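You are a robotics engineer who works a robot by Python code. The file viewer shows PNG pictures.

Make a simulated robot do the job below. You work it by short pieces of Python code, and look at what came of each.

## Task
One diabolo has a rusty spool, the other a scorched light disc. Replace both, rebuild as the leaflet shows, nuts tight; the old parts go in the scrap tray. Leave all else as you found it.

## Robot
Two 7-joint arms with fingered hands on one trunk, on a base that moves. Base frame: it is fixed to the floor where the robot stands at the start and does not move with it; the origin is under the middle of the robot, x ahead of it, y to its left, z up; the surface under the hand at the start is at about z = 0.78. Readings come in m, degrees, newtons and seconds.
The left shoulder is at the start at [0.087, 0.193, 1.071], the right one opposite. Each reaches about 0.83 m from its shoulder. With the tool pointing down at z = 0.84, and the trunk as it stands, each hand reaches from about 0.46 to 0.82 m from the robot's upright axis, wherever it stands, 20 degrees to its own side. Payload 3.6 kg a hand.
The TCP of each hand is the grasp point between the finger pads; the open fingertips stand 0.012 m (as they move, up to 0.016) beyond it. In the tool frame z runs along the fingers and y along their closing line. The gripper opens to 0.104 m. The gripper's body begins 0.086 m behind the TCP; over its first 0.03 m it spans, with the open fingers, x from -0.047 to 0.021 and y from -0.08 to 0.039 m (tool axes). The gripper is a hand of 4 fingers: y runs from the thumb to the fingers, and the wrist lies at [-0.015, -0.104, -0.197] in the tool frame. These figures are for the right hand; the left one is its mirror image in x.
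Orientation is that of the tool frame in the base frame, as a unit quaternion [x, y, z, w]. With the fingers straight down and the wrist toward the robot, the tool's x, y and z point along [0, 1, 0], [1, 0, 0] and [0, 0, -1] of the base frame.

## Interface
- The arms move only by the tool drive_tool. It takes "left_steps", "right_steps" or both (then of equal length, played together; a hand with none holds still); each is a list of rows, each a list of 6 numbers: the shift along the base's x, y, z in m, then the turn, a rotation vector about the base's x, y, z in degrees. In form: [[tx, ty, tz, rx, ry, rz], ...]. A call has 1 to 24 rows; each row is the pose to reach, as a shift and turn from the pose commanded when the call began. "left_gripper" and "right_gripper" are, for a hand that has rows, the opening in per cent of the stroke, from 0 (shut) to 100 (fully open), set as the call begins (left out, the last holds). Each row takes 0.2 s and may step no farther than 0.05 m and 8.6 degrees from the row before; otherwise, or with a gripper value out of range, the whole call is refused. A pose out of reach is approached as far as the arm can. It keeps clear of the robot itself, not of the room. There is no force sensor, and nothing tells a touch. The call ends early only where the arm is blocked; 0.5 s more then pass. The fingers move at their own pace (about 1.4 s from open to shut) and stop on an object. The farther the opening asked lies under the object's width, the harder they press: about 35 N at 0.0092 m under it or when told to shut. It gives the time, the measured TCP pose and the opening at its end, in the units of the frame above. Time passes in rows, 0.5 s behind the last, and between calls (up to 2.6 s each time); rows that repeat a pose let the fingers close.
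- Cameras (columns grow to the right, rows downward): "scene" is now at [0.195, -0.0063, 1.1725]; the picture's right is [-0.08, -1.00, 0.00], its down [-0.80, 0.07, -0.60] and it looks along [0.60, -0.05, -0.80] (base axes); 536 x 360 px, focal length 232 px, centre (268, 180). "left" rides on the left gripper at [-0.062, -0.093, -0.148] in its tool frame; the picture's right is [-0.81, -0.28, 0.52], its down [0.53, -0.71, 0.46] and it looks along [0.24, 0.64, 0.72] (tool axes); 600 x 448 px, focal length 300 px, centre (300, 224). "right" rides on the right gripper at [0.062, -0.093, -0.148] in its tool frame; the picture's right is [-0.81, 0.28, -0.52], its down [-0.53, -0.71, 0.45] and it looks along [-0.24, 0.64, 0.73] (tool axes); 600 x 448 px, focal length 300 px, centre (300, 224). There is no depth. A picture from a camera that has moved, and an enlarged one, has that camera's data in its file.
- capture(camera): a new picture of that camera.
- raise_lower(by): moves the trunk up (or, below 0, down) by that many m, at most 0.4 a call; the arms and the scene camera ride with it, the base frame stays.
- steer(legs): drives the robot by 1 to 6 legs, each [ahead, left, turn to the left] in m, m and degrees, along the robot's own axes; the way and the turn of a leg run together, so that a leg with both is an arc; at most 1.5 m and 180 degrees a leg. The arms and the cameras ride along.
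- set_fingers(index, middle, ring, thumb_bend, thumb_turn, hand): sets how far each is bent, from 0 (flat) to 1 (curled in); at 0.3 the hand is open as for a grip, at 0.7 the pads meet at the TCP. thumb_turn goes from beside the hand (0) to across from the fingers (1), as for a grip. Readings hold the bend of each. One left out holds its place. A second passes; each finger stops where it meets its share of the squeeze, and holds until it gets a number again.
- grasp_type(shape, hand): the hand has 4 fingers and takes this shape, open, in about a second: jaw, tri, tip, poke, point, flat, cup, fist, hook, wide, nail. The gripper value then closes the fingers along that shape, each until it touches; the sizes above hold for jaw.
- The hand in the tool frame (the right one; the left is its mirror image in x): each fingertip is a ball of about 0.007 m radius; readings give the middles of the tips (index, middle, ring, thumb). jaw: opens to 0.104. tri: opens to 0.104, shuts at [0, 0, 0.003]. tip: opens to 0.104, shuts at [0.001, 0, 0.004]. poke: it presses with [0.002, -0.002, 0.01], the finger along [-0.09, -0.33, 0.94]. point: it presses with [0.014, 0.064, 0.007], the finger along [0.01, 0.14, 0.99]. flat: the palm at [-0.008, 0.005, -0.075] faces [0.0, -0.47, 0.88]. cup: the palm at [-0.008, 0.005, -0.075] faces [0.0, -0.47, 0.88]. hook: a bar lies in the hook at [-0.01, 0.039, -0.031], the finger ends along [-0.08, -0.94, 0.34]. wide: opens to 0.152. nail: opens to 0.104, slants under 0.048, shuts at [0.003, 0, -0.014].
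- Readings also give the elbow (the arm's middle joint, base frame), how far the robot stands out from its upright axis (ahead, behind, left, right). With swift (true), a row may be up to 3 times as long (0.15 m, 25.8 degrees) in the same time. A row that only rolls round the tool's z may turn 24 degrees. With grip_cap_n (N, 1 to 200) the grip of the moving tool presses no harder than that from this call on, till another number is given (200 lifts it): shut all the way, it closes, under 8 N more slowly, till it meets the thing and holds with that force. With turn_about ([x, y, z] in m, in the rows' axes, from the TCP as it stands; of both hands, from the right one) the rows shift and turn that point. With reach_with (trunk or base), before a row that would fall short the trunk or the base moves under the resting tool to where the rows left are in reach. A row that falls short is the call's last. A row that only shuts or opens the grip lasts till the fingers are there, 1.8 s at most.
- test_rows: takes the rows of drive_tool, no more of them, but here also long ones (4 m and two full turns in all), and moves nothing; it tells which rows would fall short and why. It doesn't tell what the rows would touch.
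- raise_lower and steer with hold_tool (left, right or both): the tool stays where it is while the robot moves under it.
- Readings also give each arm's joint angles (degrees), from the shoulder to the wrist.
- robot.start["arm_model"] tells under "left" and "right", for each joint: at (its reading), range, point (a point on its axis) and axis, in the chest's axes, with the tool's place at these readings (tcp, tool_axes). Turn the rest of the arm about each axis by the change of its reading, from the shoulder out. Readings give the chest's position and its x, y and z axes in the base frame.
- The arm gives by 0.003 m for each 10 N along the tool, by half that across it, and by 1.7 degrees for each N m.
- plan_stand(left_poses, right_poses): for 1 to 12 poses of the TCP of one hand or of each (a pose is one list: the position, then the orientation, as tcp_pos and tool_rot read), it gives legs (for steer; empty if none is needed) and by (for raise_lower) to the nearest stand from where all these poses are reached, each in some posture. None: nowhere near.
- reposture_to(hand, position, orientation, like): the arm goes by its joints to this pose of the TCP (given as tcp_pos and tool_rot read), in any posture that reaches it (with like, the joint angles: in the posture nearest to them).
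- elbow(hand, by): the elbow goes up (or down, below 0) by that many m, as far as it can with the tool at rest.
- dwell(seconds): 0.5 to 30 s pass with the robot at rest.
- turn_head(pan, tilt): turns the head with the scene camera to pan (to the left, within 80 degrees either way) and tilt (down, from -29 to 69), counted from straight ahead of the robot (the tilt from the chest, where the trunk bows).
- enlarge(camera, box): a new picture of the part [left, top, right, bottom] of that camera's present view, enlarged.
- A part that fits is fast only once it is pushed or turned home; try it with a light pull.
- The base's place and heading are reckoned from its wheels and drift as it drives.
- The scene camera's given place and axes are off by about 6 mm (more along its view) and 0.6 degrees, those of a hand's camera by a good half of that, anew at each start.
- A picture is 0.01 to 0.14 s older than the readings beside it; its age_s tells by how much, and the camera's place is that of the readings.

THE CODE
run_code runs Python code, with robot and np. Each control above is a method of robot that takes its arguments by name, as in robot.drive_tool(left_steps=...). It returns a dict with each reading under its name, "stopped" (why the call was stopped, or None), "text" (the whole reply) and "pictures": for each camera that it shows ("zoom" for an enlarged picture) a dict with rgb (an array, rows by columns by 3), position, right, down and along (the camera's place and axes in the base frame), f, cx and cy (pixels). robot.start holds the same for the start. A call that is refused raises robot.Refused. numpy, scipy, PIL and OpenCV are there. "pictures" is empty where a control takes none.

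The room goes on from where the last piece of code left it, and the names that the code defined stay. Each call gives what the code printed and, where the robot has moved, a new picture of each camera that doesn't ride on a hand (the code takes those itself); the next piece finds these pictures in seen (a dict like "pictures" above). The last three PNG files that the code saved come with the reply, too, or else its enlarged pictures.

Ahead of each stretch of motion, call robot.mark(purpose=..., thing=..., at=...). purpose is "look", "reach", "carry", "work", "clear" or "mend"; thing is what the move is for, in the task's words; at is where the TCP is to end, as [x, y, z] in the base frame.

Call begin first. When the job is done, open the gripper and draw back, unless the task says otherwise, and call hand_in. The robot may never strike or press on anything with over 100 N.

Request:
begin()

```text
The code runs in /workdir/runs/start0.
t: 0.0
left_tcp_pos: [0.4061, 0.3025, 1.1322]
left_tool_rot: [0.707, 0.707, 0.001, 0.0]
left_gripper_width: 0.1035
left_shape: jaw
left_bend: [0.3, 0.3, 0.3, 0.3, 0.97]
left_fingertips: [[-0.006, 0.0579, 0.0039], [0.0105, 0.0586, 0.0038], [0.0281, 0.0599, 0.0002], [-0.0002, -0.0588, 0.0024]]
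left_joint angles: [130.9, 69.3, -38.1, 118.0, 91.5, -115.2, 44.2]
left_elbow: [0.2103, 0.4772, 1.1073]
right_tcp_pos: [0.5648, -0.1132, 1.1116]
right_tool_rot: [0.707, 0.707, 0.001, 0.0]
right_gripper_width: 0.1038
right_shape: jaw
right_bend: [0.3, 0.3, 0.3, 0.3, 0.97]
right_fingertips: [[0.0056, 0.0581, 0.0036], [-0.0115, 0.0593, 0.0045], [-0.0274, 0.0596, 0.0005], [0.0002, -0.0592, 0.0022]]
right_joint angles: [134.1, 31.5, -57.4, 95.2, -112.5, 108.2, -126.6]
right_elbow: [0.362, -0.3319, 1.1334]
trunk travel left (down, up): [-0.3, 0.236]
robot x, y, heading: [0.0019, -0.0027, 0.2]
stands out: [0.641, 0.284, 0.553, 0.412]
chest position: [0.0706, -0.0001, 1.0811]
chest axes: [[0.8266, 0.0, -0.5628], [0.0, 1.0, 0.0], [0.5628, 0.0, 0.8266]]
head pan, tilt: [-4.7, 53.3]
at 0 s; pictures: scene
```

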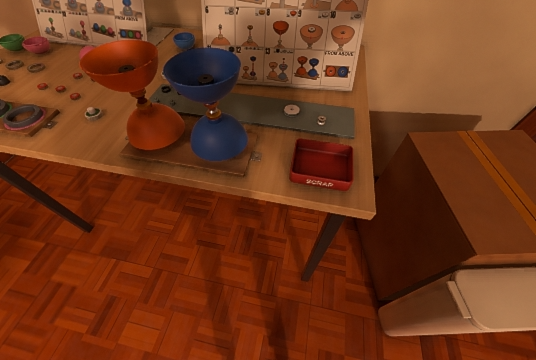

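```python
from PIL import Image
import json
print({k:v for k,v in robot.start.items() if k not in('pictures','text')})
p=robot.start['pictures']['scene']
print({k:v for k,v in p.items() if k!='rgb'})
r=robot.enlarge(camera='scene',box=[195,0,375,100])
print(r['text'])
r=robot.enlarge(camera='scene',box=[70,20,270,180])
r=robot.enlarge(camera='scene',box=[230,80,380,200])
```

```text
{'stopped': None, 't': 0.0, 'left_tcp_pos': [0.4061, 0.3025, 1.1322], 'left_tool_rot': [0.707, 0.707, 0.001, 0.0], 'left_gripper_width': 0.1035, 'left_shape': 'jaw', 'left_bend': [0.3, 0.3, 0.3, 0.3, 0.97], 'left_fingertips': [[-0.006, 0.0579, 0.0039], [0.0105, 0.0586, 0.0038], [0.0281, 0.0599, 0.0002], [-0.0002, -0.0588, 0.0024]], 'left_joint angles': [130.9, 69.3, -38.1, 118.0, 91.5, -115.2, 44.2], 'left_elbow': [0.2103, 0.4772, 1.1073], 'right_tcp_pos': [0.5648, -0.1132, 1.1116], 'right_tool_rot': [0.707, 0.707, 0.001, 0.0], 'right_gripper_width': 0.1038, 'right_shape': 'jaw', 'right_bend': [0.3, 0.3, 0.3, 0.3, 0.97], 'right_fingertips': [[0.0056, 0.0581, 0.0036], [-0.0115, 0.0593, 0.0045], [-0.0274, 0.0596, 0.0005], [0.0002, -0.0592, 0.0022]], 'right_joint angles': [134.1, 31.5, -57.4, 95.2, -112.5, 108.2, -126.6], 'right_elbow': [0.362, -0.3319, 1.1334], 'trunk travel left (down, up)': [-0.3, 0.236], 'robot x, y, heading': [0.0019, -0.0027, 0.2], 'stands out': [0.641, 0.284, 0.553, 0.412], 'chest position': [0.0706, -0.0001, 1.0811], 'chest axes': [[0.8266, 0.0, -0.5628], [0.0, 1.0, 0.0], [0.5628, 0.0, 0.8266]], 'head pan, tilt': [-4.7, 53.3], 'arm_model': {'left': {'at': [130.86, 69.29, -38.11, 117.96, 91.47, -115.17, 44.22], 'range': [[-66.0, 170.0], [-23.0, 147.0], [-147.0, 147.0], [2.0, 144.0], [-164.0, 164.0], [-115.0, 115.0], [-172.0, 172.0]], 'point': [[0.02, 0.1246, 0.0], [0.02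, 0.1926, 0.0], [0.045, 0.2802, 0.0216], [0.1012, 0.4781, 0.1005], [0.0891, 0.441, 0.189], [0.051, 0.3174, 0.336], [0.1031, 0.3174, 0.3183]], 'axis': [[0.0, -1.0, 0.0], [-0.6542, 0.0, 0.7563], [-0.2674, -0.9354, -0.2313], [0.9604, -0.2782, 0.0146], [0.1943, 0.6313, -0.7508], [-0.2242, -0.7165, -0.6606], [-0.947, 0.0, 0.3214]], 'slides': [False, False, False, False, False, False, False], 'tcp': [0.2484, 0.3024, 0.2318], 'tool_axes': [[0.0001, 1.0, 0.0001], [0.8266, -0.0001, 0.5629], [0.5629, 0.0001, -0.8266]]}, 'right': {'at': [134.14, 31.49, -57.41, 95.16, -112.45, 108.2, -126.64], 'range': [[-66.0, 170.0], [-23.0, 147.0], [-147.0, 147.0], [2.0, 144.0], [-164.0, 164.0], [-115.0, 115.0], [-172.0, 172.0]], 'point': [[0.02, -0.1246, 0.0], [0.02, -0.1926, 0.0], [0.0773, -0.2415, 0.0556], [0.2092, -0.3346, 0.2055], [0.2163, -0.2777, 0.2832], [0.194, -0.1283, 0.408], [0.2461, -0.1283, 0.3903]], 'axis': [[0.0, -1.0, 0.0], [0.6964, 0.0, -0.7176], [0.6119, -0.5224, 0.5938], [-0.7887, -0.4593, 0.4087], [-0.114, 0.7625, 0.6369], [-0.2572, 0.5966, -0.7603], [0.9472, -0.0001, -0.3205]], 'slides': [False, False, False, False, False, False, False], 'tcp': [0.3914, -0.1134, 0.3039], 'tool_axes': [[0.0, 1.0, -0.0003], [0.826, 0.0002, 0.5636], [0.5636, -0.0003, -0.826]]}}}
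{'position': array([ 0.195 , -0.0063,  1.1725]), 'right': array([-0.0815, -0.9967,  0.    ]), 'down': array([-0.7991,  0.0653, -0.5976]), 'along': array([ 0.5956, -0.0487, -0.8018]), 'f': 232.0, 'cx': 268.0, 'cy': 180.0, 'age_s': 0.05}
2.98 times; it has an f, cx and cy of its own
at 0 s; pictures: 002_zoom.png, 003_zoom.png, 004_zoom.png
```

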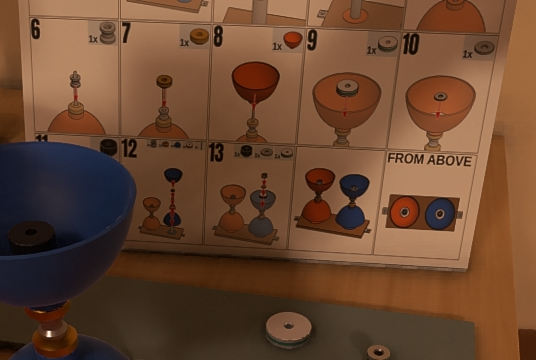

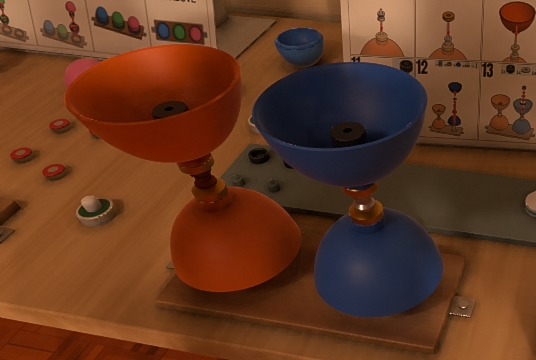

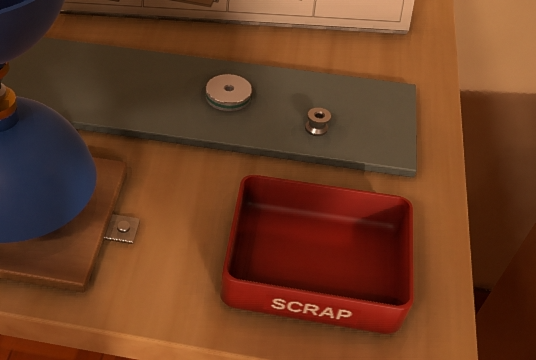

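```python
def save(pic,name,s=1):
    im=Image.fromarray(pic['rgb'])
    if s!=1: im=im.resize((int(im.width*s),int(im.height*s)),Image.LANCZOS)
    im.save(name)
P0=p
robot.mark(purpose='look',thing='leaflet',at=[0.5648,-0.1132,1.1116])
r=robot.turn_head(pan=-3,tilt=25)
print(r['text'])
L0=robot.capture(camera='left')['pictures']['left']
R0=robot.capture(camera='right')['pictures']['right']
save(L0,'L0.png');save(R0,'R0.png')
```

```text
t: 1.3
left_tcp_pos: [0.4061, 0.3025, 1.1322]
left_tool_rot: [0.707, 0.707, 0.001, 0.0]
left_gripper_width: 0.1035
left_shape: jaw
left_bend: [0.3, 0.3, 0.3, 0.3, 0.97]
left_fingertips: [[-0.006, 0.0579, 0.0039], [0.0105, 0.0586, 0.0038], [0.0281, 0.0599, 0.0002], [-0.0002, -0.0588, 0.0024]]
left_joint angles: [130.9, 69.3, -38.1, 118.0, 91.5, -115.2, 44.2]
left_elbow: [0.2103, 0.4772, 1.1073]
right_tcp_pos: [0.5648, -0.1132, 1.1116]
right_tool_rot: [0.707, 0.707, 0.001, 0.0]
right_gripper_width: 0.1038
right_shape: jaw
right_bend: [0.3, 0.3, 0.3, 0.3, 0.97]
right_fingertips: [[0.0056, 0.0581, 0.0036], [-0.0115, 0.0593, 0.0045], [-0.0274, 0.0596, 0.0005], [0.0002, -0.0592, 0.0022]]
right_joint angles: [134.1, 31.5, -57.4, 95.2, -112.4, 108.2, -126.6]
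right_elbow: [0.362, -0.3319, 1.1334]
trunk travel left (down, up): [-0.3, 0.236]
robot x, y, heading: [0.0019, -0.0027, 0.2]
stands out: [0.641, 0.284, 0.553, 0.412]
chest position: [0.0706, -0.0001, 1.0811]
chest axes: [[0.8266, 0.0, -0.5628], [0.0, 1.0, 0.0], [0.5628, 0.0, 0.8266]]
head pan, tilt: [-2.9, 25.2]
at 1 s; pictures: scene, L0.png, R0.png
```

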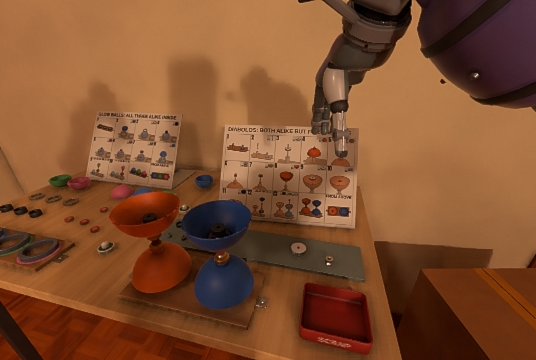

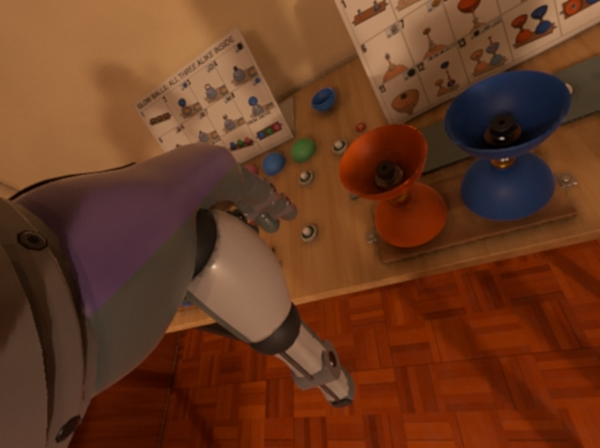

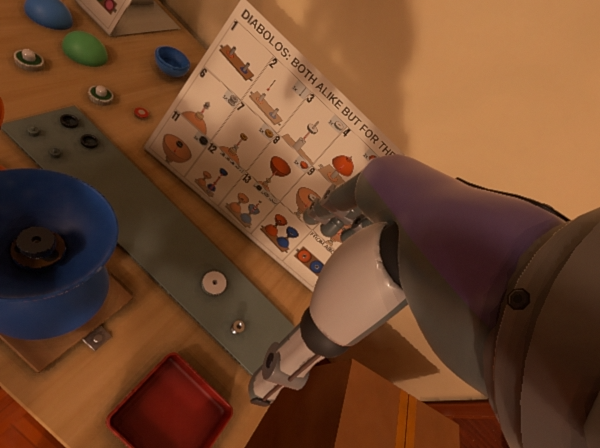

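```python
S1=seen['scene']
def zoom(cam,box,name=None,s=1):
    r=robot.enlarge(camera=cam,box=box)
    pic=r['pictures']['zoom']
    if name: save(pic,name,s)
    return pic
z1=zoom('scene',[215,120,305,180],'z1.png',2)
z2=zoom('scene',[275,120,365,180],'z2.png',2)
z3=zoom('scene',[215,160,305,225],'z3.png',2)
```

```text
at 1 s; pictures: z1.png, z2.png, z3.png
```

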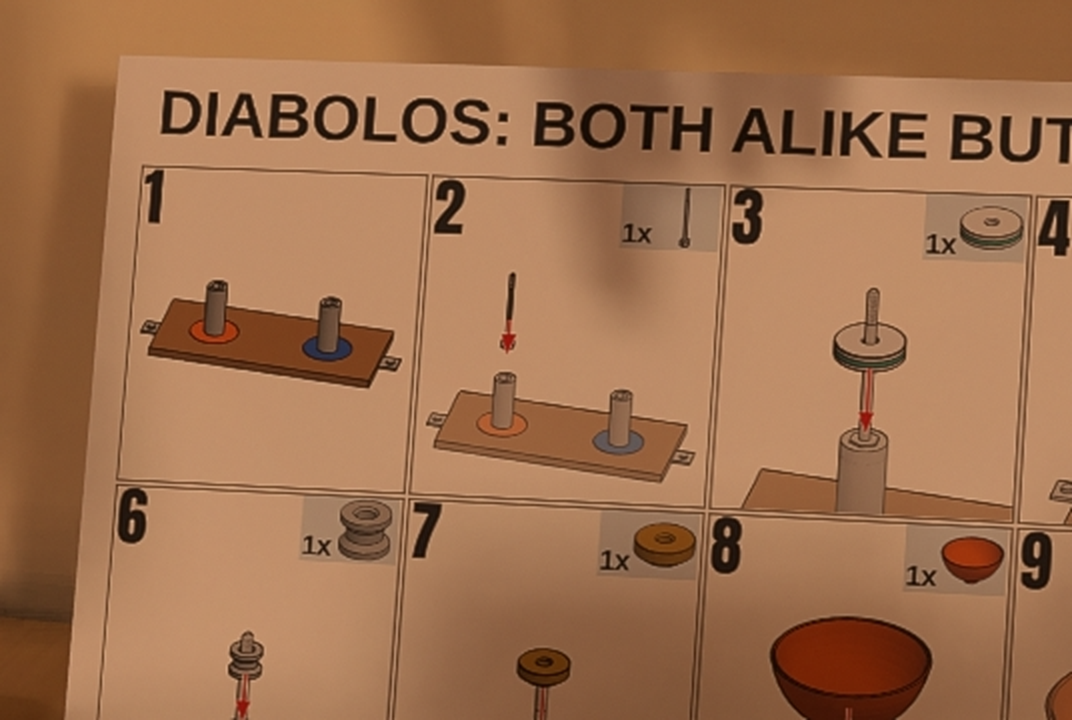

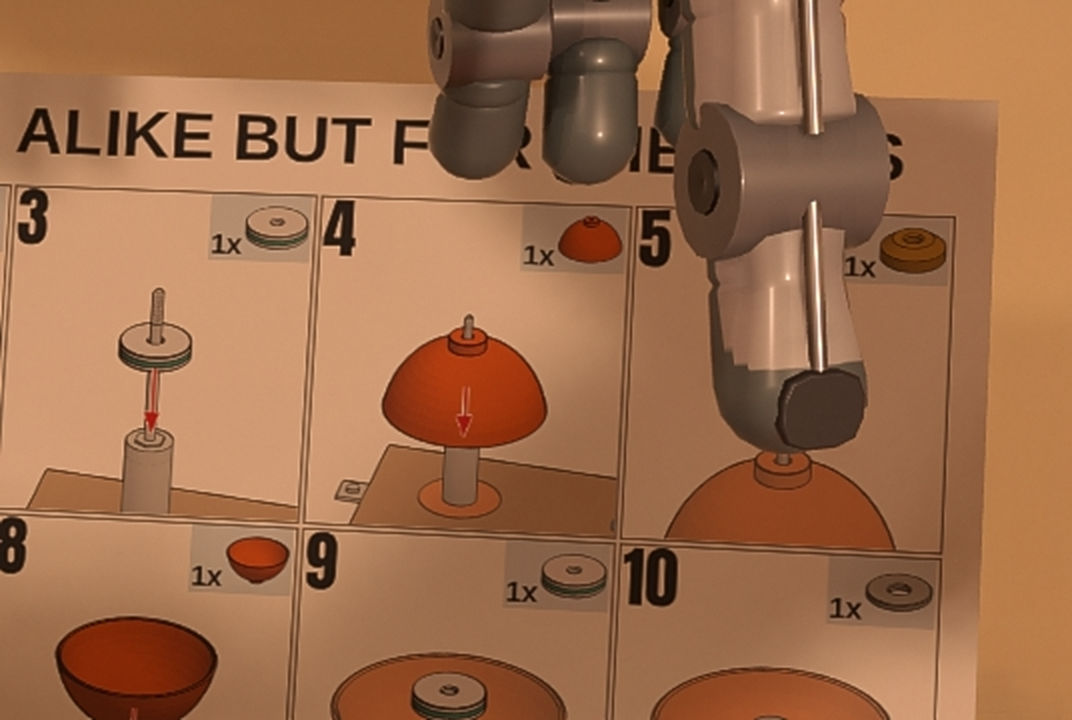

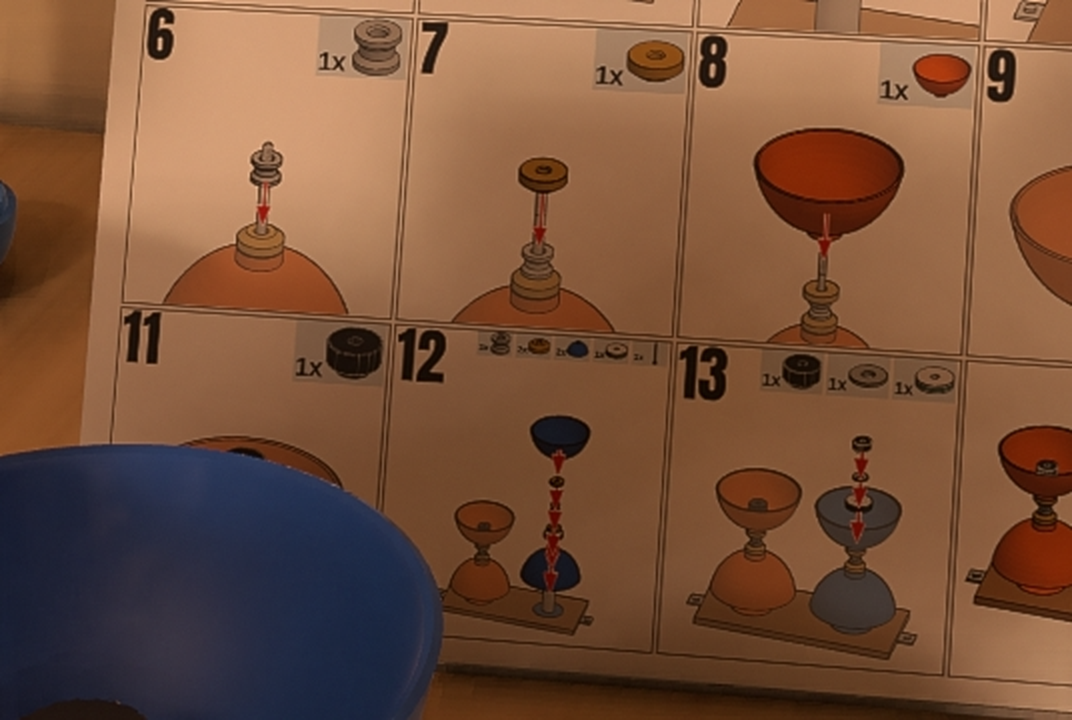

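```python
z1=zoom('scene',[275,160,365,225],'z1.png',2)
z2=zoom('scene',[130,200,250,280],'z2.png',2)
z3=zoom('right',[0,200,100,290],'z3.png',2)
```

```text
at 1 s; pictures: z1.png, z2.png, z3.png
```

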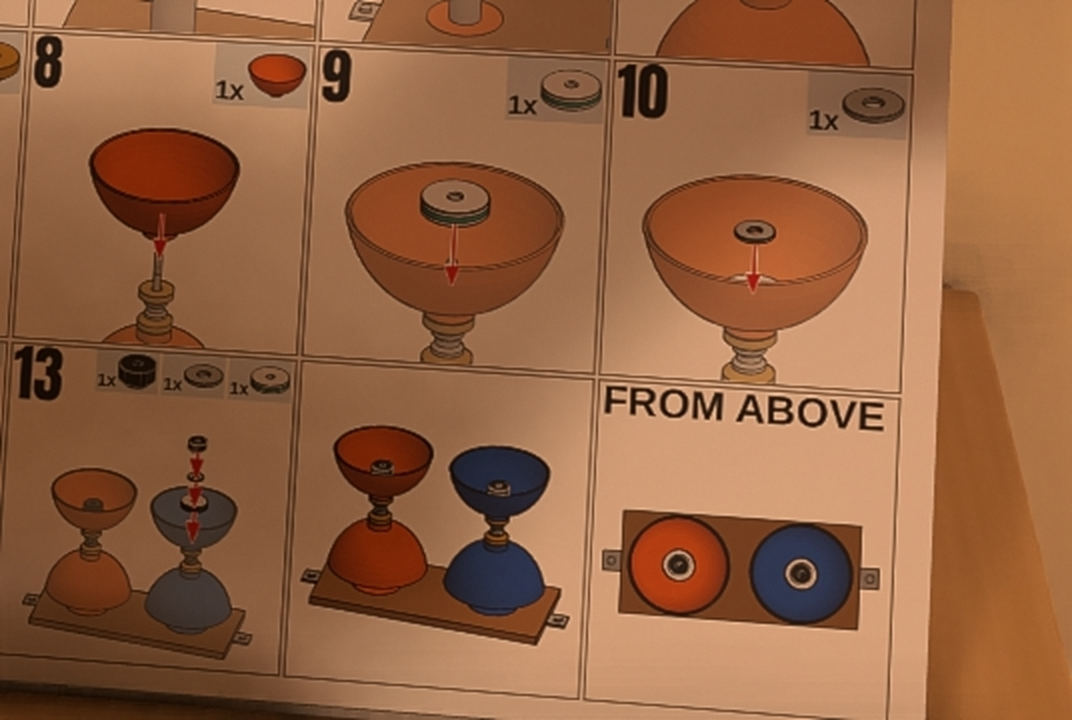

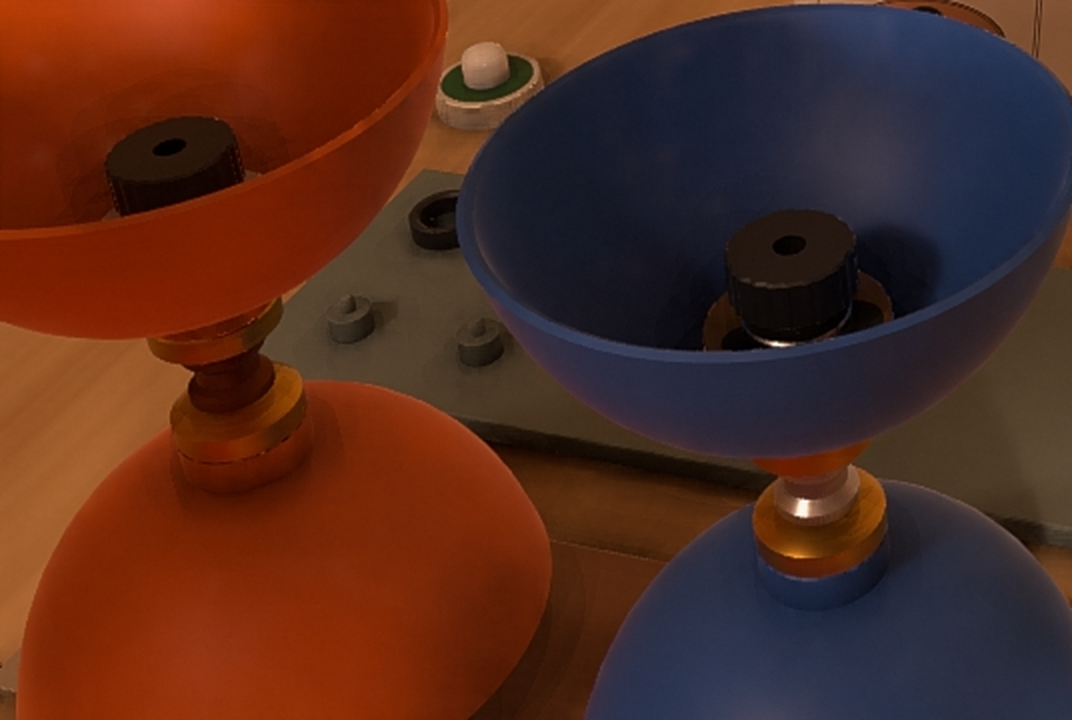

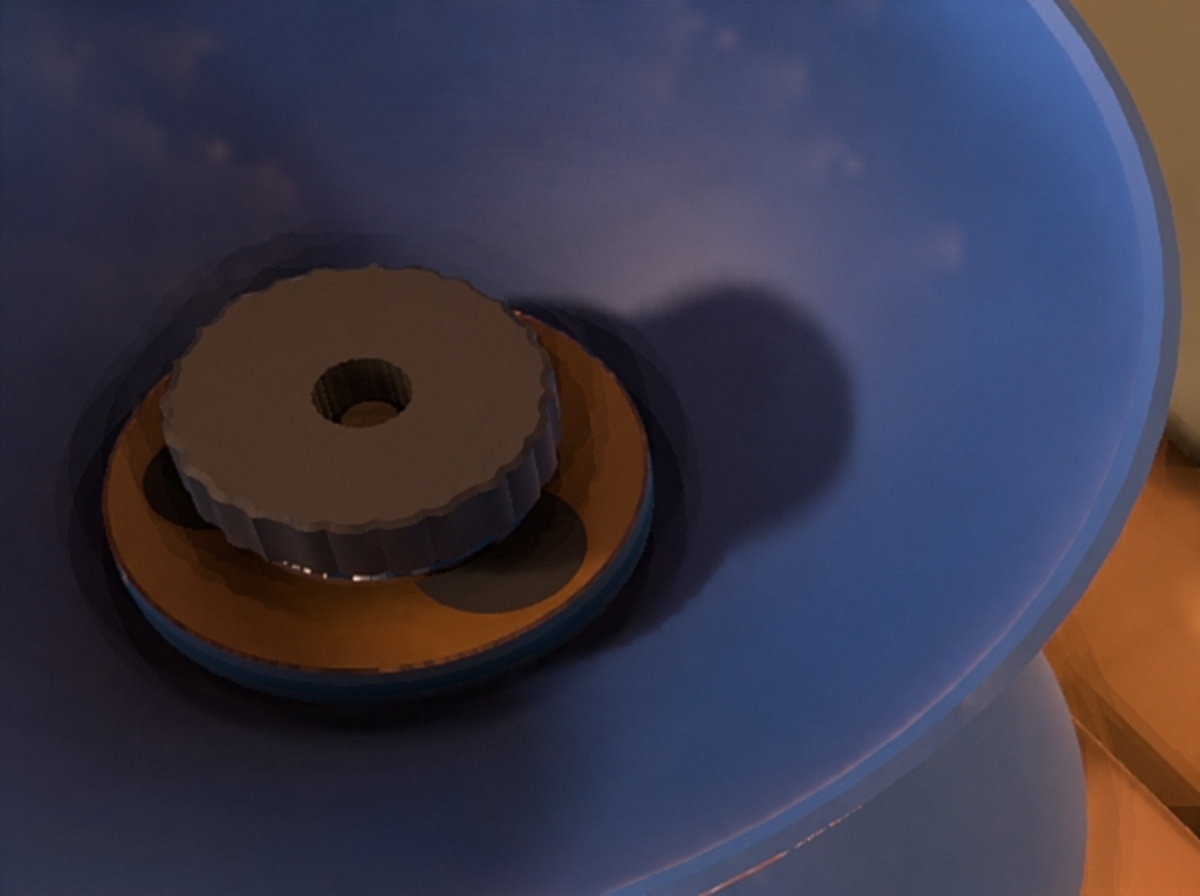

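```python
z1=zoom('left',[340,125,440,225],'z1.png',2)
z2=zoom('left',[455,85,555,185],'z2.png',2)
z3=zoom('right',[0,90,140,200],'z3.png',2)
```

```text
at 1 s; pictures: z1.png, z2.png, z3.png
```

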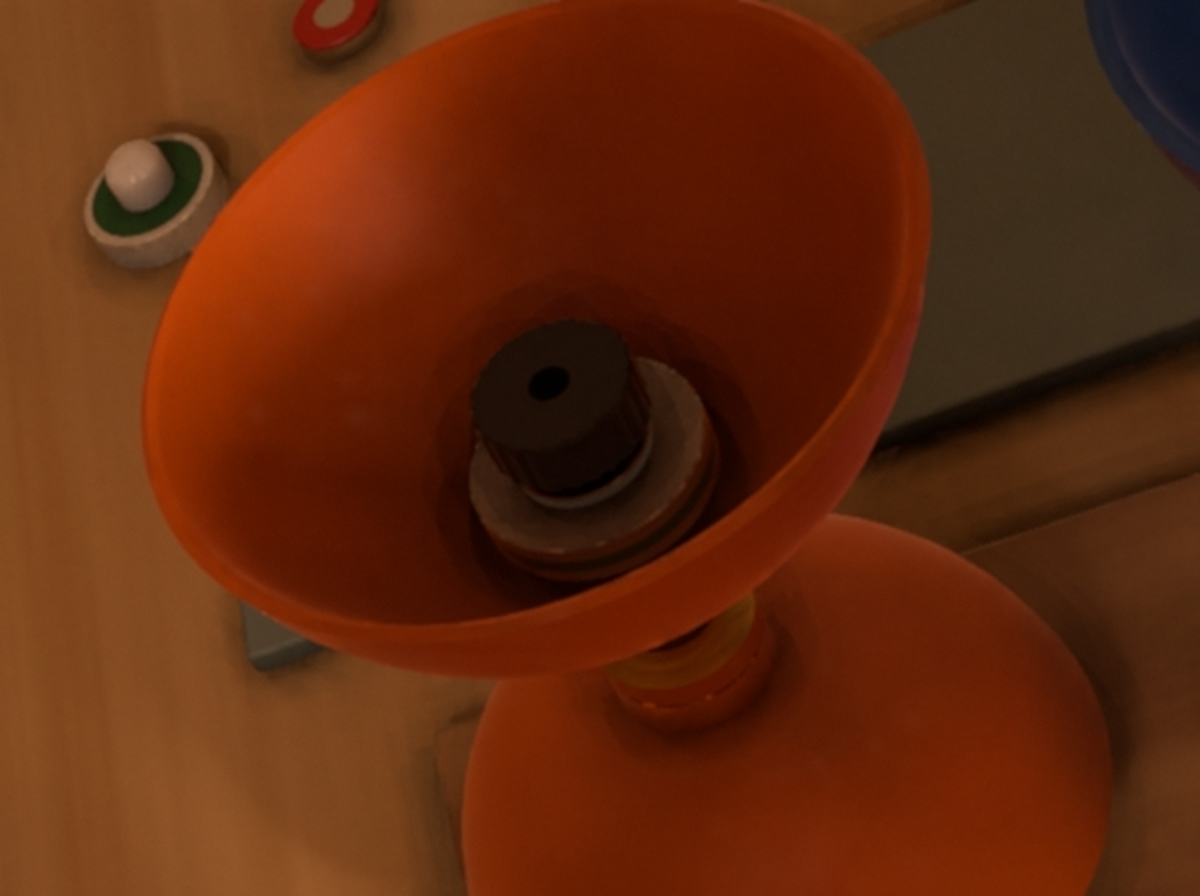

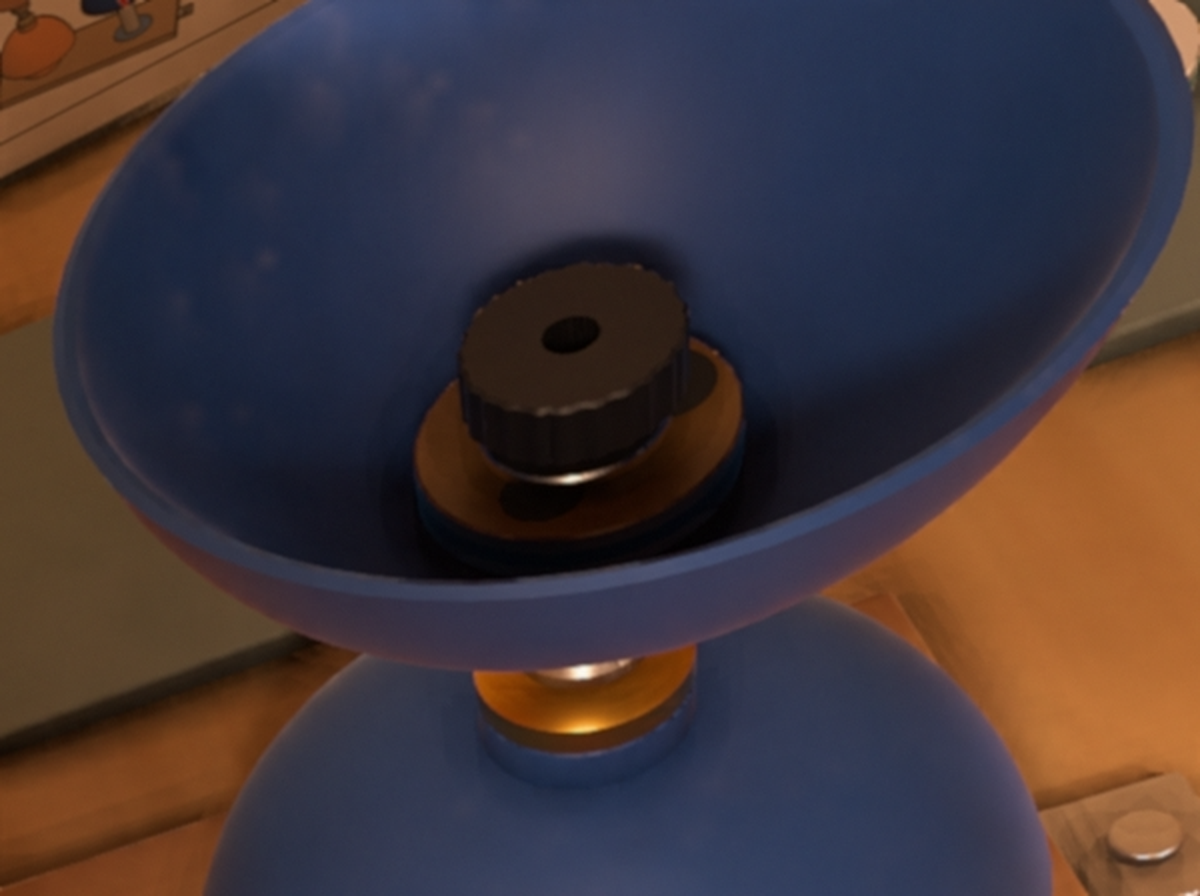

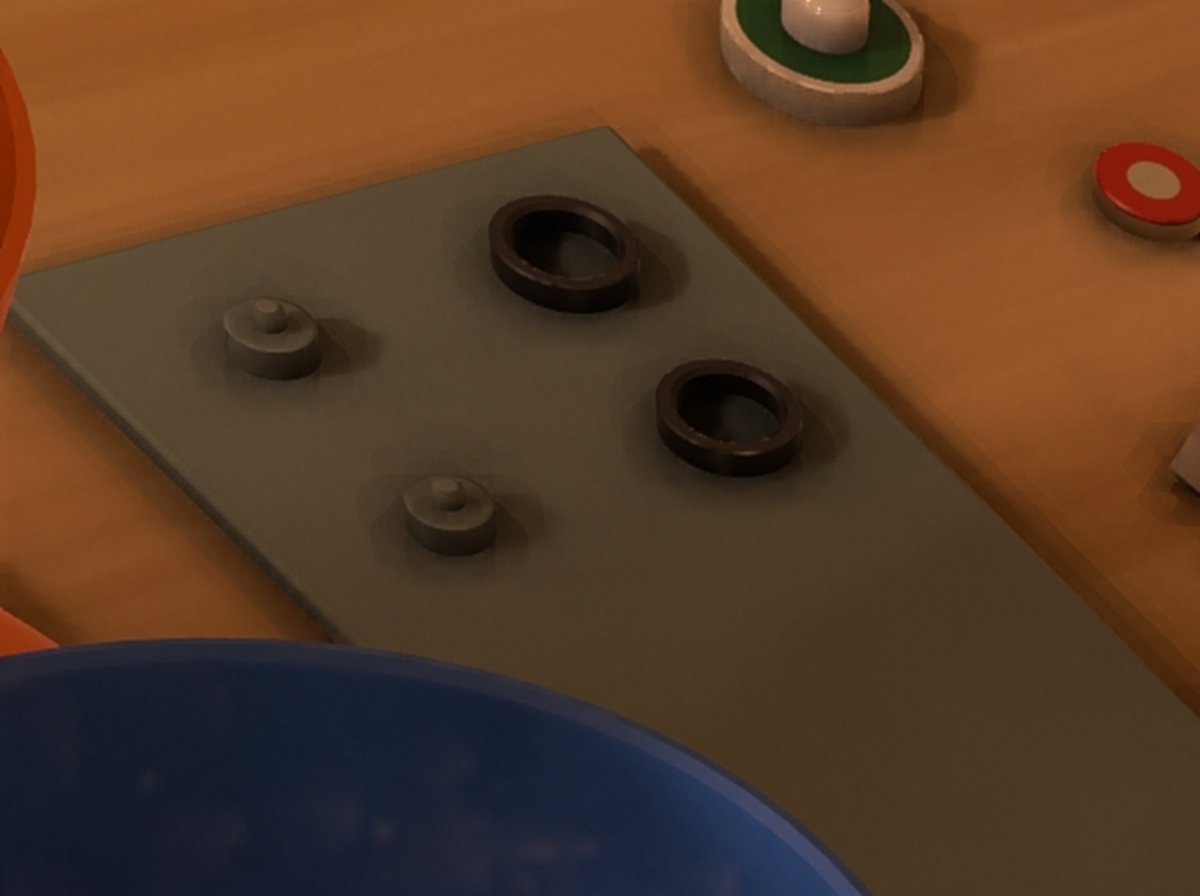

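```python
from scipy.spatial.transform import Rotation as Rot
from scipy.optimize import least_squares
import cv2
np.set_printoptions(precision=4,suppress=True,linewidth=150)
def ray(pic,u,v):
    d=np.array(pic['along'])+np.array(pic['right'])*(u-pic['cx'])/pic['f']+np.array(pic['down'])*(v-pic['cy'])/pic['f']
    return np.array(pic['position'],float),d/np.linalg.norm(d)
def proj(pic,P):
    d=np.asarray(P,float)-np.array(pic['position'])
    z=d@np.array(pic['along'])
    return np.stack([pic['cx']+pic['f']*(d@np.array(pic['right']))/z,pic['cy']+pic['f']*(d@np.array(pic['down']))/z],-1)
def onz(pic,u,v,z):
    o,d=ray(pic,u,v); return o+d*(z-o[2])/d[2]
def tri(obs):
    A=np.zeros((3,3));b=np.zeros(3)
    rs=[ray(*o) for o in obs]
    for o,d in rs:
        M=np.eye(3)-np.outer(d,d);A+=M;b+=M@o
    P=np.linalg.solve(A,b)
    return P,[round(float(np.linalg.norm(np.cross(P-o,d))),4) for o,d in rs]
zLo,zLb,zRm=z1,z2,z3
zRb=zoom('right',[0,200,100,290])
zSd=zoom('scene',[130,200,250,280])
for n,z in [('zLo',zLo),('zLb',zLb),('zRm',zRm),('zRb',zRb),('zSd',zSd),('L0',L0),('R0',R0),('S1',S1)]:
    print(n,z['rgb'].shape,{k:v for k,v in z.items() if k!='rgb'})
print('blue nut',tri([(zLb,571/2,334/2),(zRb,362/2,393/2),(zSd,789/2,245/2)]))
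print('blue nut LR',tri([(zLb,571/2,334/2),(zRb,362/2,393/2)]))
print('or nut',tri([(zLo,549/2,383/2),(zSd,169/2,147/2)]))
a=zoom('right',[180,250,280,350],'z1.png',2)
b=zoom('scene',[270,225,370,290],'z2.png',2)
zRp,zSp=a,b
```

```text
zLo (448, 600, 3) {'position': array([0.3135, 0.2424, 1.2807]), 'right': array([-0.2749, -0.8102, -0.5176]), 'down': array([-0.7136,  0.5328, -0.455 ]), 'along': array([ 0.6444,  0.2443, -0.7246]), 'f': 1346.1, 'cx': -103.2, 'cy': 443.5, 'age_s': 0.034}
zLb (448, 600, 3) {'position': array([0.3135, 0.2424, 1.2807]), 'right': array([-0.2749, -0.8102, -0.5176]), 'down': array([-0.7136,  0.5328, -0.455 ]), 'along': array([ 0.6444,  0.2443, -0.7246]), 'f': 1346.1, 'cx': -618.4, 'cy': 622.7, 'age_s': 0.034}
zRm (448, 600, 3) {'position': array([ 0.4719, -0.0522,  1.26  ]), 'right': array([ 0.2747, -0.8102,  0.5179]), 'down': array([-0.7125, -0.5331, -0.4561]), 'along': array([ 0.6456, -0.2438, -0.7237]), 'f': 1223.7, 'cx': 1221.8, 'cy': 545.7, 'age_s': 0.03}
zRb (448, 600, 3) {'position': array([ 0.4719, -0.0522,  1.26  ]), 'right': array([ 0.2747, -0.8102,  0.5179]), 'down': array([-0.7125, -0.5331, -0.4561]), 'along': array([ 0.6456, -0.2438, -0.7237]), 'f': 1495.6, 'cx': 1493.3, 'cy': 119.5, 'age_s': 0.03}
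zSd (360, 536, 3) {'position': array([ 0.2152, -0.005 ,  1.2163]), 'right': array([-0.0514, -0.9987,  0.    ]), 'down': array([-0.4244,  0.0219, -0.9052]), 'along': array([ 0.904 , -0.0466, -0.425 ]), 'f': 1036.4, 'cx': 616.4, 'cy': -88.0, 'age_s': 0.051}
L0 (448, 600, 3) {'position': array([0.3135, 0.2424, 1.2807]), 'right': array([-0.2749, -0.8102, -0.5176]), 'down': array([-0.7136,  0.5328, -0.455 ]), 'along': array([ 0.6444,  0.2443, -0.7246]), 'f': 300.5, 'cx': 300.0, 'cy': 224.0, 'age_s': 0.034}
R0 (448, 600, 3) {'position': array([ 0.4719, -0.0522,  1.26  ]), 'right': array([ 0.2747, -0.8102,  0.5179]), 'down': array([-0.7125, -0.5331, -0.4561]), 'along': array([ 0.6456, -0.2438, -0.7237]), 'f': 300.5, 'cx': 300.0, 'cy': 224.0, 'age_s': 0.03}
S1 (360, 536, 3) {'position': array([ 0.2152, -0.005 ,  1.2163]), 'right': array([-0.0514, -0.9987,  0.    ]), 'down': array([-0.4244,  0.0219, -0.9052]), 'along': array([ 0.904 , -0.0466, -0.425 ]), 'f': 232.0, 'cx': 268.0, 'cy': 180.0, 'age_s': 0.051}
blue nut (array([0.5686, 0.0664, 0.9505]), [0.0033, 0.0052, 0.0055])
blue nut LR (array([0.5706, 0.065 , 0.942 ]), [0.0015, 0.0015])
or nut (array([0.6028, 0.2074, 0.9599]), [0.0024, 0.0024])
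at 1 s; pictures: z1.png, z2.png
```

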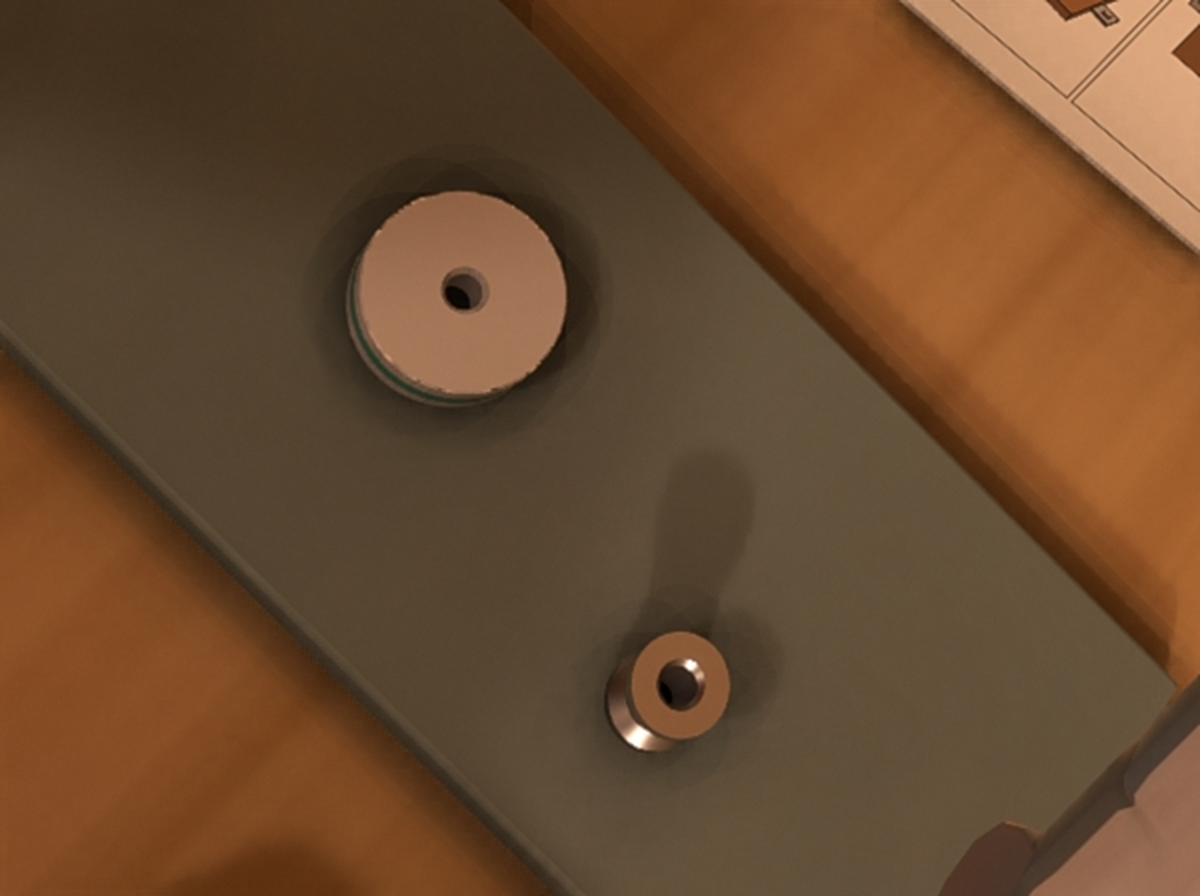

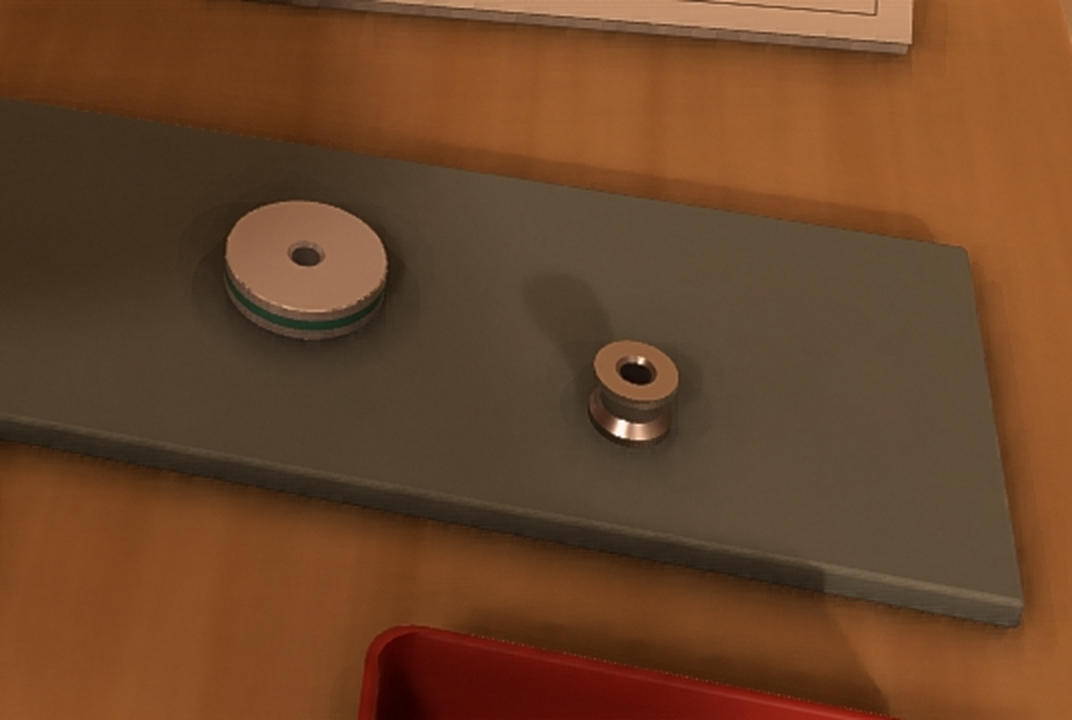

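```python
print('disc',tri([(zRp,465/2,291/2),(zSp,306/2,254/2)]))
print('spool',tri([(zRp,680/2,685/2),(zSp,636/2,371/2)]))
print('mat corner',tri([(zRp,1176/2,687/2),(zSp,967/2,249/2)]))
for n,(u,v) in dict(peg1=(267,307),peg2=(446,487),ring1=(563,240),ring2=(729,404)).items():
    print(n,onz(zRm,u/2,v/2,0.80))
print('peg1',tri([(zRm,267/2,307/2),(zSd,346/2,298/2)]),'peg2',tri([(zRm,446/2,487/2),(zSd,478/2,320/2)]))
for n,(u,v) in dict(tableFR=(375,214),tableFL=(0,150),trayFL=(290,173),trayFR=(353,183),trayBL=(297,139),trayBR=(353,146),leafL=(204,79),leafR=(352,91),matFR=(355,137),matBR=(354,108),boardFL=(120,155),boardFR=(245,175),boardBR=(256,132)).items():
    print(n,onz(P0,u,v,0.78 if 'tray' not in n else 0.81))
print('leaf TL',tri([(S1,225,125),(R0,243,-3)]))
AM=robot.start['arm_model']
def fk(hand,q,full=False):
    m=AM[hand];R=np.eye(3);t=np.zeros(3);pts=[];axs=[]
    for i in range(7):
        a=np.array(m['axis'][i]);a=a/np.linalg.norm(a);p=np.array(m['point'][i])
        pts.append(R@p+t);axs.append(R@a)
        Ri=Rot.from_rotvec(a*np.radians(q[i]-m['at'][i])).as_matrix()
        t=R@(p-Ri@p)+t;R=R@Ri
    P=R@np.array(m['tcp'])+t;Rt=R@np.array(m['tool_axes']).T
    return (P,Rt,np.array(pts),np.array(axs)) if full else (P,Rt)
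def Rdown(yaw): return Rot.from_euler('z',yaw,degrees=True).as_matrix()@np.array([[0,1,0],[1,0,0],[0,0,-1.]])
print(robot.test_rows(right_steps=[[0.005,0.178,-0.16,0,0,0],[0.005,0.178,-0.16,0,0,60],[0.005,0.178,-0.16,0,0,120],[0.005,0.178,-0.16,0,0,150],[0.005,0.178,-0.16,0,0,180]]))
print(robot.test_rows(right_steps=[[0.005,0.178,-0.16,0,0,0],[0.005,0.178,-0.16,0,0,-30],[0.005,0.178,-0.16,0,0,-60],[0.005,0.178,-0.16,0,0,-90]]))
```

```text
disc (array([ 0.6746, -0.1075,  0.8072]), [0.0005, 0.0005])
spool (array([ 0.6304, -0.1725,  0.8098]), [0.001, 0.001])
mat corner (array([ 0.6776, -0.2679,  0.7986]), [0.0026, 0.0026])
peg1 [0.7509 0.2348 0.8   ]
peg2 [0.7377 0.1922 0.8   ]
ring1 [0.7979 0.2173 0.8   ]
ring2 [0.7854 0.1751 0.8   ]
peg1 (array([0.7497, 0.2386, 0.8054]), [0.0061, 0.0061]) peg2 (array([0.7353, 0.1945, 0.8072]), [0.0054, 0.0054])
tableFR [ 0.3896 -0.2264  0.78  ]
tableFL [0.6246 0.5865 0.78  ]
trayFL [ 0.478  -0.0734  0.81  ]
trayFR [ 0.4437 -0.1912  0.81  ]
trayBL [ 0.5734 -0.1025  0.81  ]
trayBR [ 0.5416 -0.2212  0.81  ]
leafL [0.895  0.1371 0.78  ]
leafR [ 0.7932 -0.3042  0.78  ]
matFR [ 0.6001 -0.2531  0.78  ]
matBR [ 0.713  -0.2855  0.78  ]
boardFL [0.5855 0.3025 0.78  ]
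boardFR [0.5039 0.0179 0.78  ]
boardBR [ 0.6378 -0.0125  0.78  ]
leaf TL (array([0.9578, 0.0873, 1.0586]), [0.0064, 0.0064])
{'stopped': None, 'text': 'right hand would fall short: row 3, 4, 5 (row 3: joint 7 at its end (1 is at the shoulder); short by 0.0 m and 61.0 degrees; no clear posture reaches the last pose from here; it does with the base 0.071 m ahead and 0.071 to the left; it does with the tool turned by [0.0, -30.0, 0.0] degrees about the base axes; with reach_with the robot looks for a place from which the rows are in reach)\nright fingertips at the last pose, as now bent (base frame): [[0.512, 0.059, 0.95], [0.511, 0.076, 0.949], [0.511, 0.093, 0.953], [0.629, 0.065, 0.951]]', 'right hand would fall short': 'row 3, 4, 5 (row 3: joint 7 at its end (1 is at the shoulder); short by 0.0 m and 61.0 degrees; no clear posture reaches the last pose from here; it does with the base 0.071 m ahead and 0.071 to the left; it does with the tool turned by [0.0, -30.0, 0.0] degrees about the base axes; with reach_with the robot looks for a place from which the rows are in reach)', 'right fingertips at the last pose, as now bent (base frame)': [[0.512, 0.059, 0.95], [0.511, 0.076, 0.949], [0.511, 0.093, 0.953], [0.629, 0.065, 0.951]], 'pictures': {}}
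{'stopped': None, 'text': "right hand would fall short: row 4 (row 4: the arm would meet the robot's body; short by 0.0 m and 6.0 degrees; no clear posture reaches the last pose from here; it does with the base 0.1 m ahead and 0.0 to the left; it does with the tool turned by [11.0, -11.0, 0.0] degrees about the base axes; with reach_with the robot looks for a place from which the rows are in reach)\nright fingertips at the last pose, as now bent (base frame): [[0.576, 0.007, 0.95], [0.559, 0.006, 0.949], [0.542, 0.006, 0.953], [0.57, 0.124, 0.951]]", 'right hand would fall short': "row 4 (row 4: the arm would meet the robot's body; short by 0.0 m and 6.0 degrees; no clear posture reaches the last pose from here; it does with the base 0.1 m ahead and 0.0 to the left; it does with the tool turned by [11.0, -11.0, 0.0] degrees about the base axes; with reach_with the robot looks for a place from which the rows are in reach)", 'right fingertips at the last pose, as now bent (base frame)': [[0.576, 0.007, 0.95], [0.559, 0.006, 0.949], [0.542, 0.006, 0.953], [0.57, 0.124, 0.951]], 'pictures': {}}
at 1 s; pictures: scene
```

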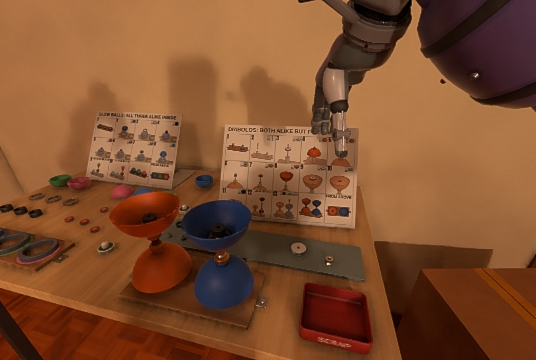

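```python
import time
CH_R=np.array(robot.start['chest axes']).T; CH_P=np.array(robot.start['chest position'])
def ik(hand,P,R,q0,chp=None,chR=None,w=0.002):
    chp=CH_P if chp is None else chp; chR=CH_R if chR is None else chR
    Pc=chR.T@(np.array(P)-chp);Rc=chR.T@R
    lo,hi=np.array(AM[hand]['range']).T
    q0=np.clip(q0,lo+1.01,hi-1.01)
    def f(q):
        p,r=fk(hand,q)
        return np.r_[(p-Pc)*100,Rot.from_matrix(r@Rc.T).as_rotvec()*20,(q-q0)*w]
    s=least_squares(f,q0,bounds=(lo+1,hi-1),max_nfev=40)
    return s.x,np.linalg.norm(s.fun[:6])
def yawrange(hand,P,q0,chp,y0=0):
    qs,e=ik(hand,P,Rdown(y0),np.array(q0,float),chp)
    qs,e=ik(hand,P,Rdown(y0),qs,chp)
    if e>0.1: return None
    out=[]
    for sg in(-1,1):
        q=qs.copy();y=y0
        while abs(y)<270:
            q2,e=ik(hand,P,Rdown(y+sg*15),q,chp)
            if e>0.1:break
            q=q2;y+=sg*15
        out.append((y,q.round(0).astype(int).tolist()))
    return out
t0=time.time()
for dx,dz in[(0,0),(0,0.12),(0.06,0.12),(0.06,0.22)]:
    chp=CH_P+[dx,0,dz]
    print(dx,dz)
    print(' R blue',yawrange('right',[0.57,0.065,0.935],AM['right']['at'],chp))
    print(' L blue',yawrange('left',[0.57,0.065,0.935],AM['left']['at'],chp))
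    print(' L or',yawrange('left',[0.60,0.207,0.935],AM['left']['at'],chp))
    print(' R or',yawrange('right',[0.60,0.207,0.89],AM['right']['at'],chp))
    print(' R disc',yawrange('right',[0.675,-0.107,0.80],AM['right']['at'],chp))
print(time.time()-t0)
```

```text
0 0
 R blue [(-75, [138, -15, -102, 49, -95, 114, -47]), (45, [116, 18, -67, 92, -114, 77, -155])]
 L blue [(-150, [130, 8, -90, 34, 126, -114, -115]), (120, [146, -5, -127, 48, 121, -114, 160])]
 L or [(-120, [123, 25, -65, 35, 106, -114, -100]), (135, [145, 6, -138, 40, 123, -114, 154])]
 R or [(0, [120, -18, -79, 54, -135, 85, -110]), (45, [119, -7, -76, 60, -116, 65, -158])]
 R disc [(-75, [109, 1, -70, 42, -150, 106, -72]), (30, [106, 33, -73, 75, -114, 57, -168])]
0 0.12
 R blue [(-75, [117, -15, -91, 50, -121, 114, -45]), (60, [126, 21, -104, 87, -93, 41, -171])]
 L blue [(-165, [119, -2, -92, 19, 113, -114, -140]), (135, [130, -8, -129, 36, 121, -109, 171])]
 L or [(-120, [110, 25, -61, 36, 99, -106, -107]), (150, [124, 3, -125, 21, 113, -114, 163])]
 R or [(0, [108, -19, -85, 49, -144, 74, -106]), (45, [108, -8, -84, 55, -121, 53, -157])]
 R disc [(-60, [98, 2, -72, 41, -157, 87, -79]), (30, [99, 28, -81, 64, -114, 41, -171])]
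0.06 0.12
 R blue [(-120, [126, -21, -113, 38, -73, 114, -4]), (60, [108, 26, -80, 103, -114, 60, -163])]
 L blue [(-225, [125, 8, -104, 67, 105, -114, -166]), (120, [148, -8, -145, 73, 135, -88, 171])]
 L or [(-210, [126, 24, -106, 64, 104, -114, -171]), (135, [145, 13, -144, 70, 126, -93, 171])]
 R or [(-15, [105, -20, -86, 60, -148, 92, -86]), (60, [108, -1, -87, 71, -116, 52, -164])]
 R disc [(-90, [94, -1, -63, 43, -159, 107, -55]), (30, [96, 37, -82, 84, -127, 44, -155])]
0.06 0.22
 R blue [(-105, [105, -21, -92, 37, -115, 114, -17]), (60, [105, 25, -94, 96, -121, 45, -160])]
 L blue [(-225, [110, 5, -97, 58, 88, -112, -170]), (90, [107, 10, -96, 81, 64, -114, 161])]
 L or [(-195, [106, 20, -85, 48, 87, -114, -166]), (120, [106, 25, -90, 71, 69, -114, 166])]
 R or [(0, [96, -17, -92, 56, -154, 74, -95]), (60, [100, -5, -94, 59, -117, 40, -169])]
 R disc [(-75, [89, -5, -71, 28, -161, 84, -62]), (30, [91, 30, -91, 67, -127, 28, -156])]
30.51629066467285
at 1 s; pictures: none, as the robot has not moved
```

```python
d=[0.164,-0.237,-0.19]
for seq in([0,30,60,75,90,105,120,135],[0,-30,-60,-90,-105,-120,-135,-150]):
    print(robot.test_rows(left_steps=[d+[0,0,a] for a in seq])['text'][:400])
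d=[0.194,-0.095,-0.19]
for seq in([0,30,60,75,90,105,120,135],[0,-30,-60,-90,-105,-120,-135,-150]):
    print(robot.test_rows(left_steps=[d+[0,0,a] for a in seq])['text'][:400])
d=[0.035,0.32,-0.22]
for seq in([0],[15],[30],[45]):
    print(robot.test_rows(right_steps=[d+[0,0,a] for a in seq])['text'][:400])
zS2=zoom('scene',[100,185,270,320],'z1.png',2)
zL2=zoom('left',[330,60,590,260],'z2.png',2)
zR2=zoom('right',[0,160,240,350],'z3.png',2)
```

```text
every row is in reach
left fingertips at the last pose, as now bent (base frame): [[0.533, 0.111, 0.941], [0.52, 0.099, 0.94], [0.508, 0.088, 0.944], [0.612, 0.024, 0.942]]
every row is in reach
left fingertips at the last pose, as now bent (base frame): [[0.517, 0.042, 0.941], [0.524, 0.026, 0.94], [0.532, 0.011, 0.944], [0.621, 0.095, 0.942]]
every row is in reach
left fingertips at the last pose, as now bent (base frame): [[0.563, 0.253, 0.941], [0.55, 0.241, 0.94], [0.538, 0.23, 0.944], [0.642, 0.166, 0.942]]
left hand would fall short: row 7, 8 (row 7: joint 6 at its end (1 is at the shoulder); short by 0.0 m and 6.0 degrees; no clear posture reaches the last pose from here; it does with the base 0.1 m ahead and 0.0 to the left; it does with the tool turned by [15.0, -26.0, 0.0] degrees about the base axes; with reach_with the robot looks for a place from which the rows are in reach)
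left fingertips a
every row is in reach
right fingertips at the last pose, as now bent (base frame): [[0.658, 0.213, 0.89], [0.659, 0.196, 0.889], [0.659, 0.179, 0.893], [0.541, 0.207, 0.891]]
every row is in reach
right fingertips at the last pose, as now bent (base frame): [[0.654, 0.227, 0.89], [0.66, 0.211, 0.889], [0.664, 0.195, 0.893], [0.543, 0.191, 0.891]]
every row is in reach
right fingertips at the last pose, as now bent (base frame): [[0.647, 0.241, 0.89], [0.656, 0.227, 0.889], [0.665, 0.212, 0.893], [0.549, 0.177, 0.891]]
every row is in reach
right fingertips at the last pose, as now bent (base frame): [[0.636, 0.252, 0.89], [0.649, 0.241, 0.889], [0.661, 0.229, 0.893], [0.558, 0.165, 0.891]]
at 1 s; pictures: scene, z1.png, z2.png, z3.png
```

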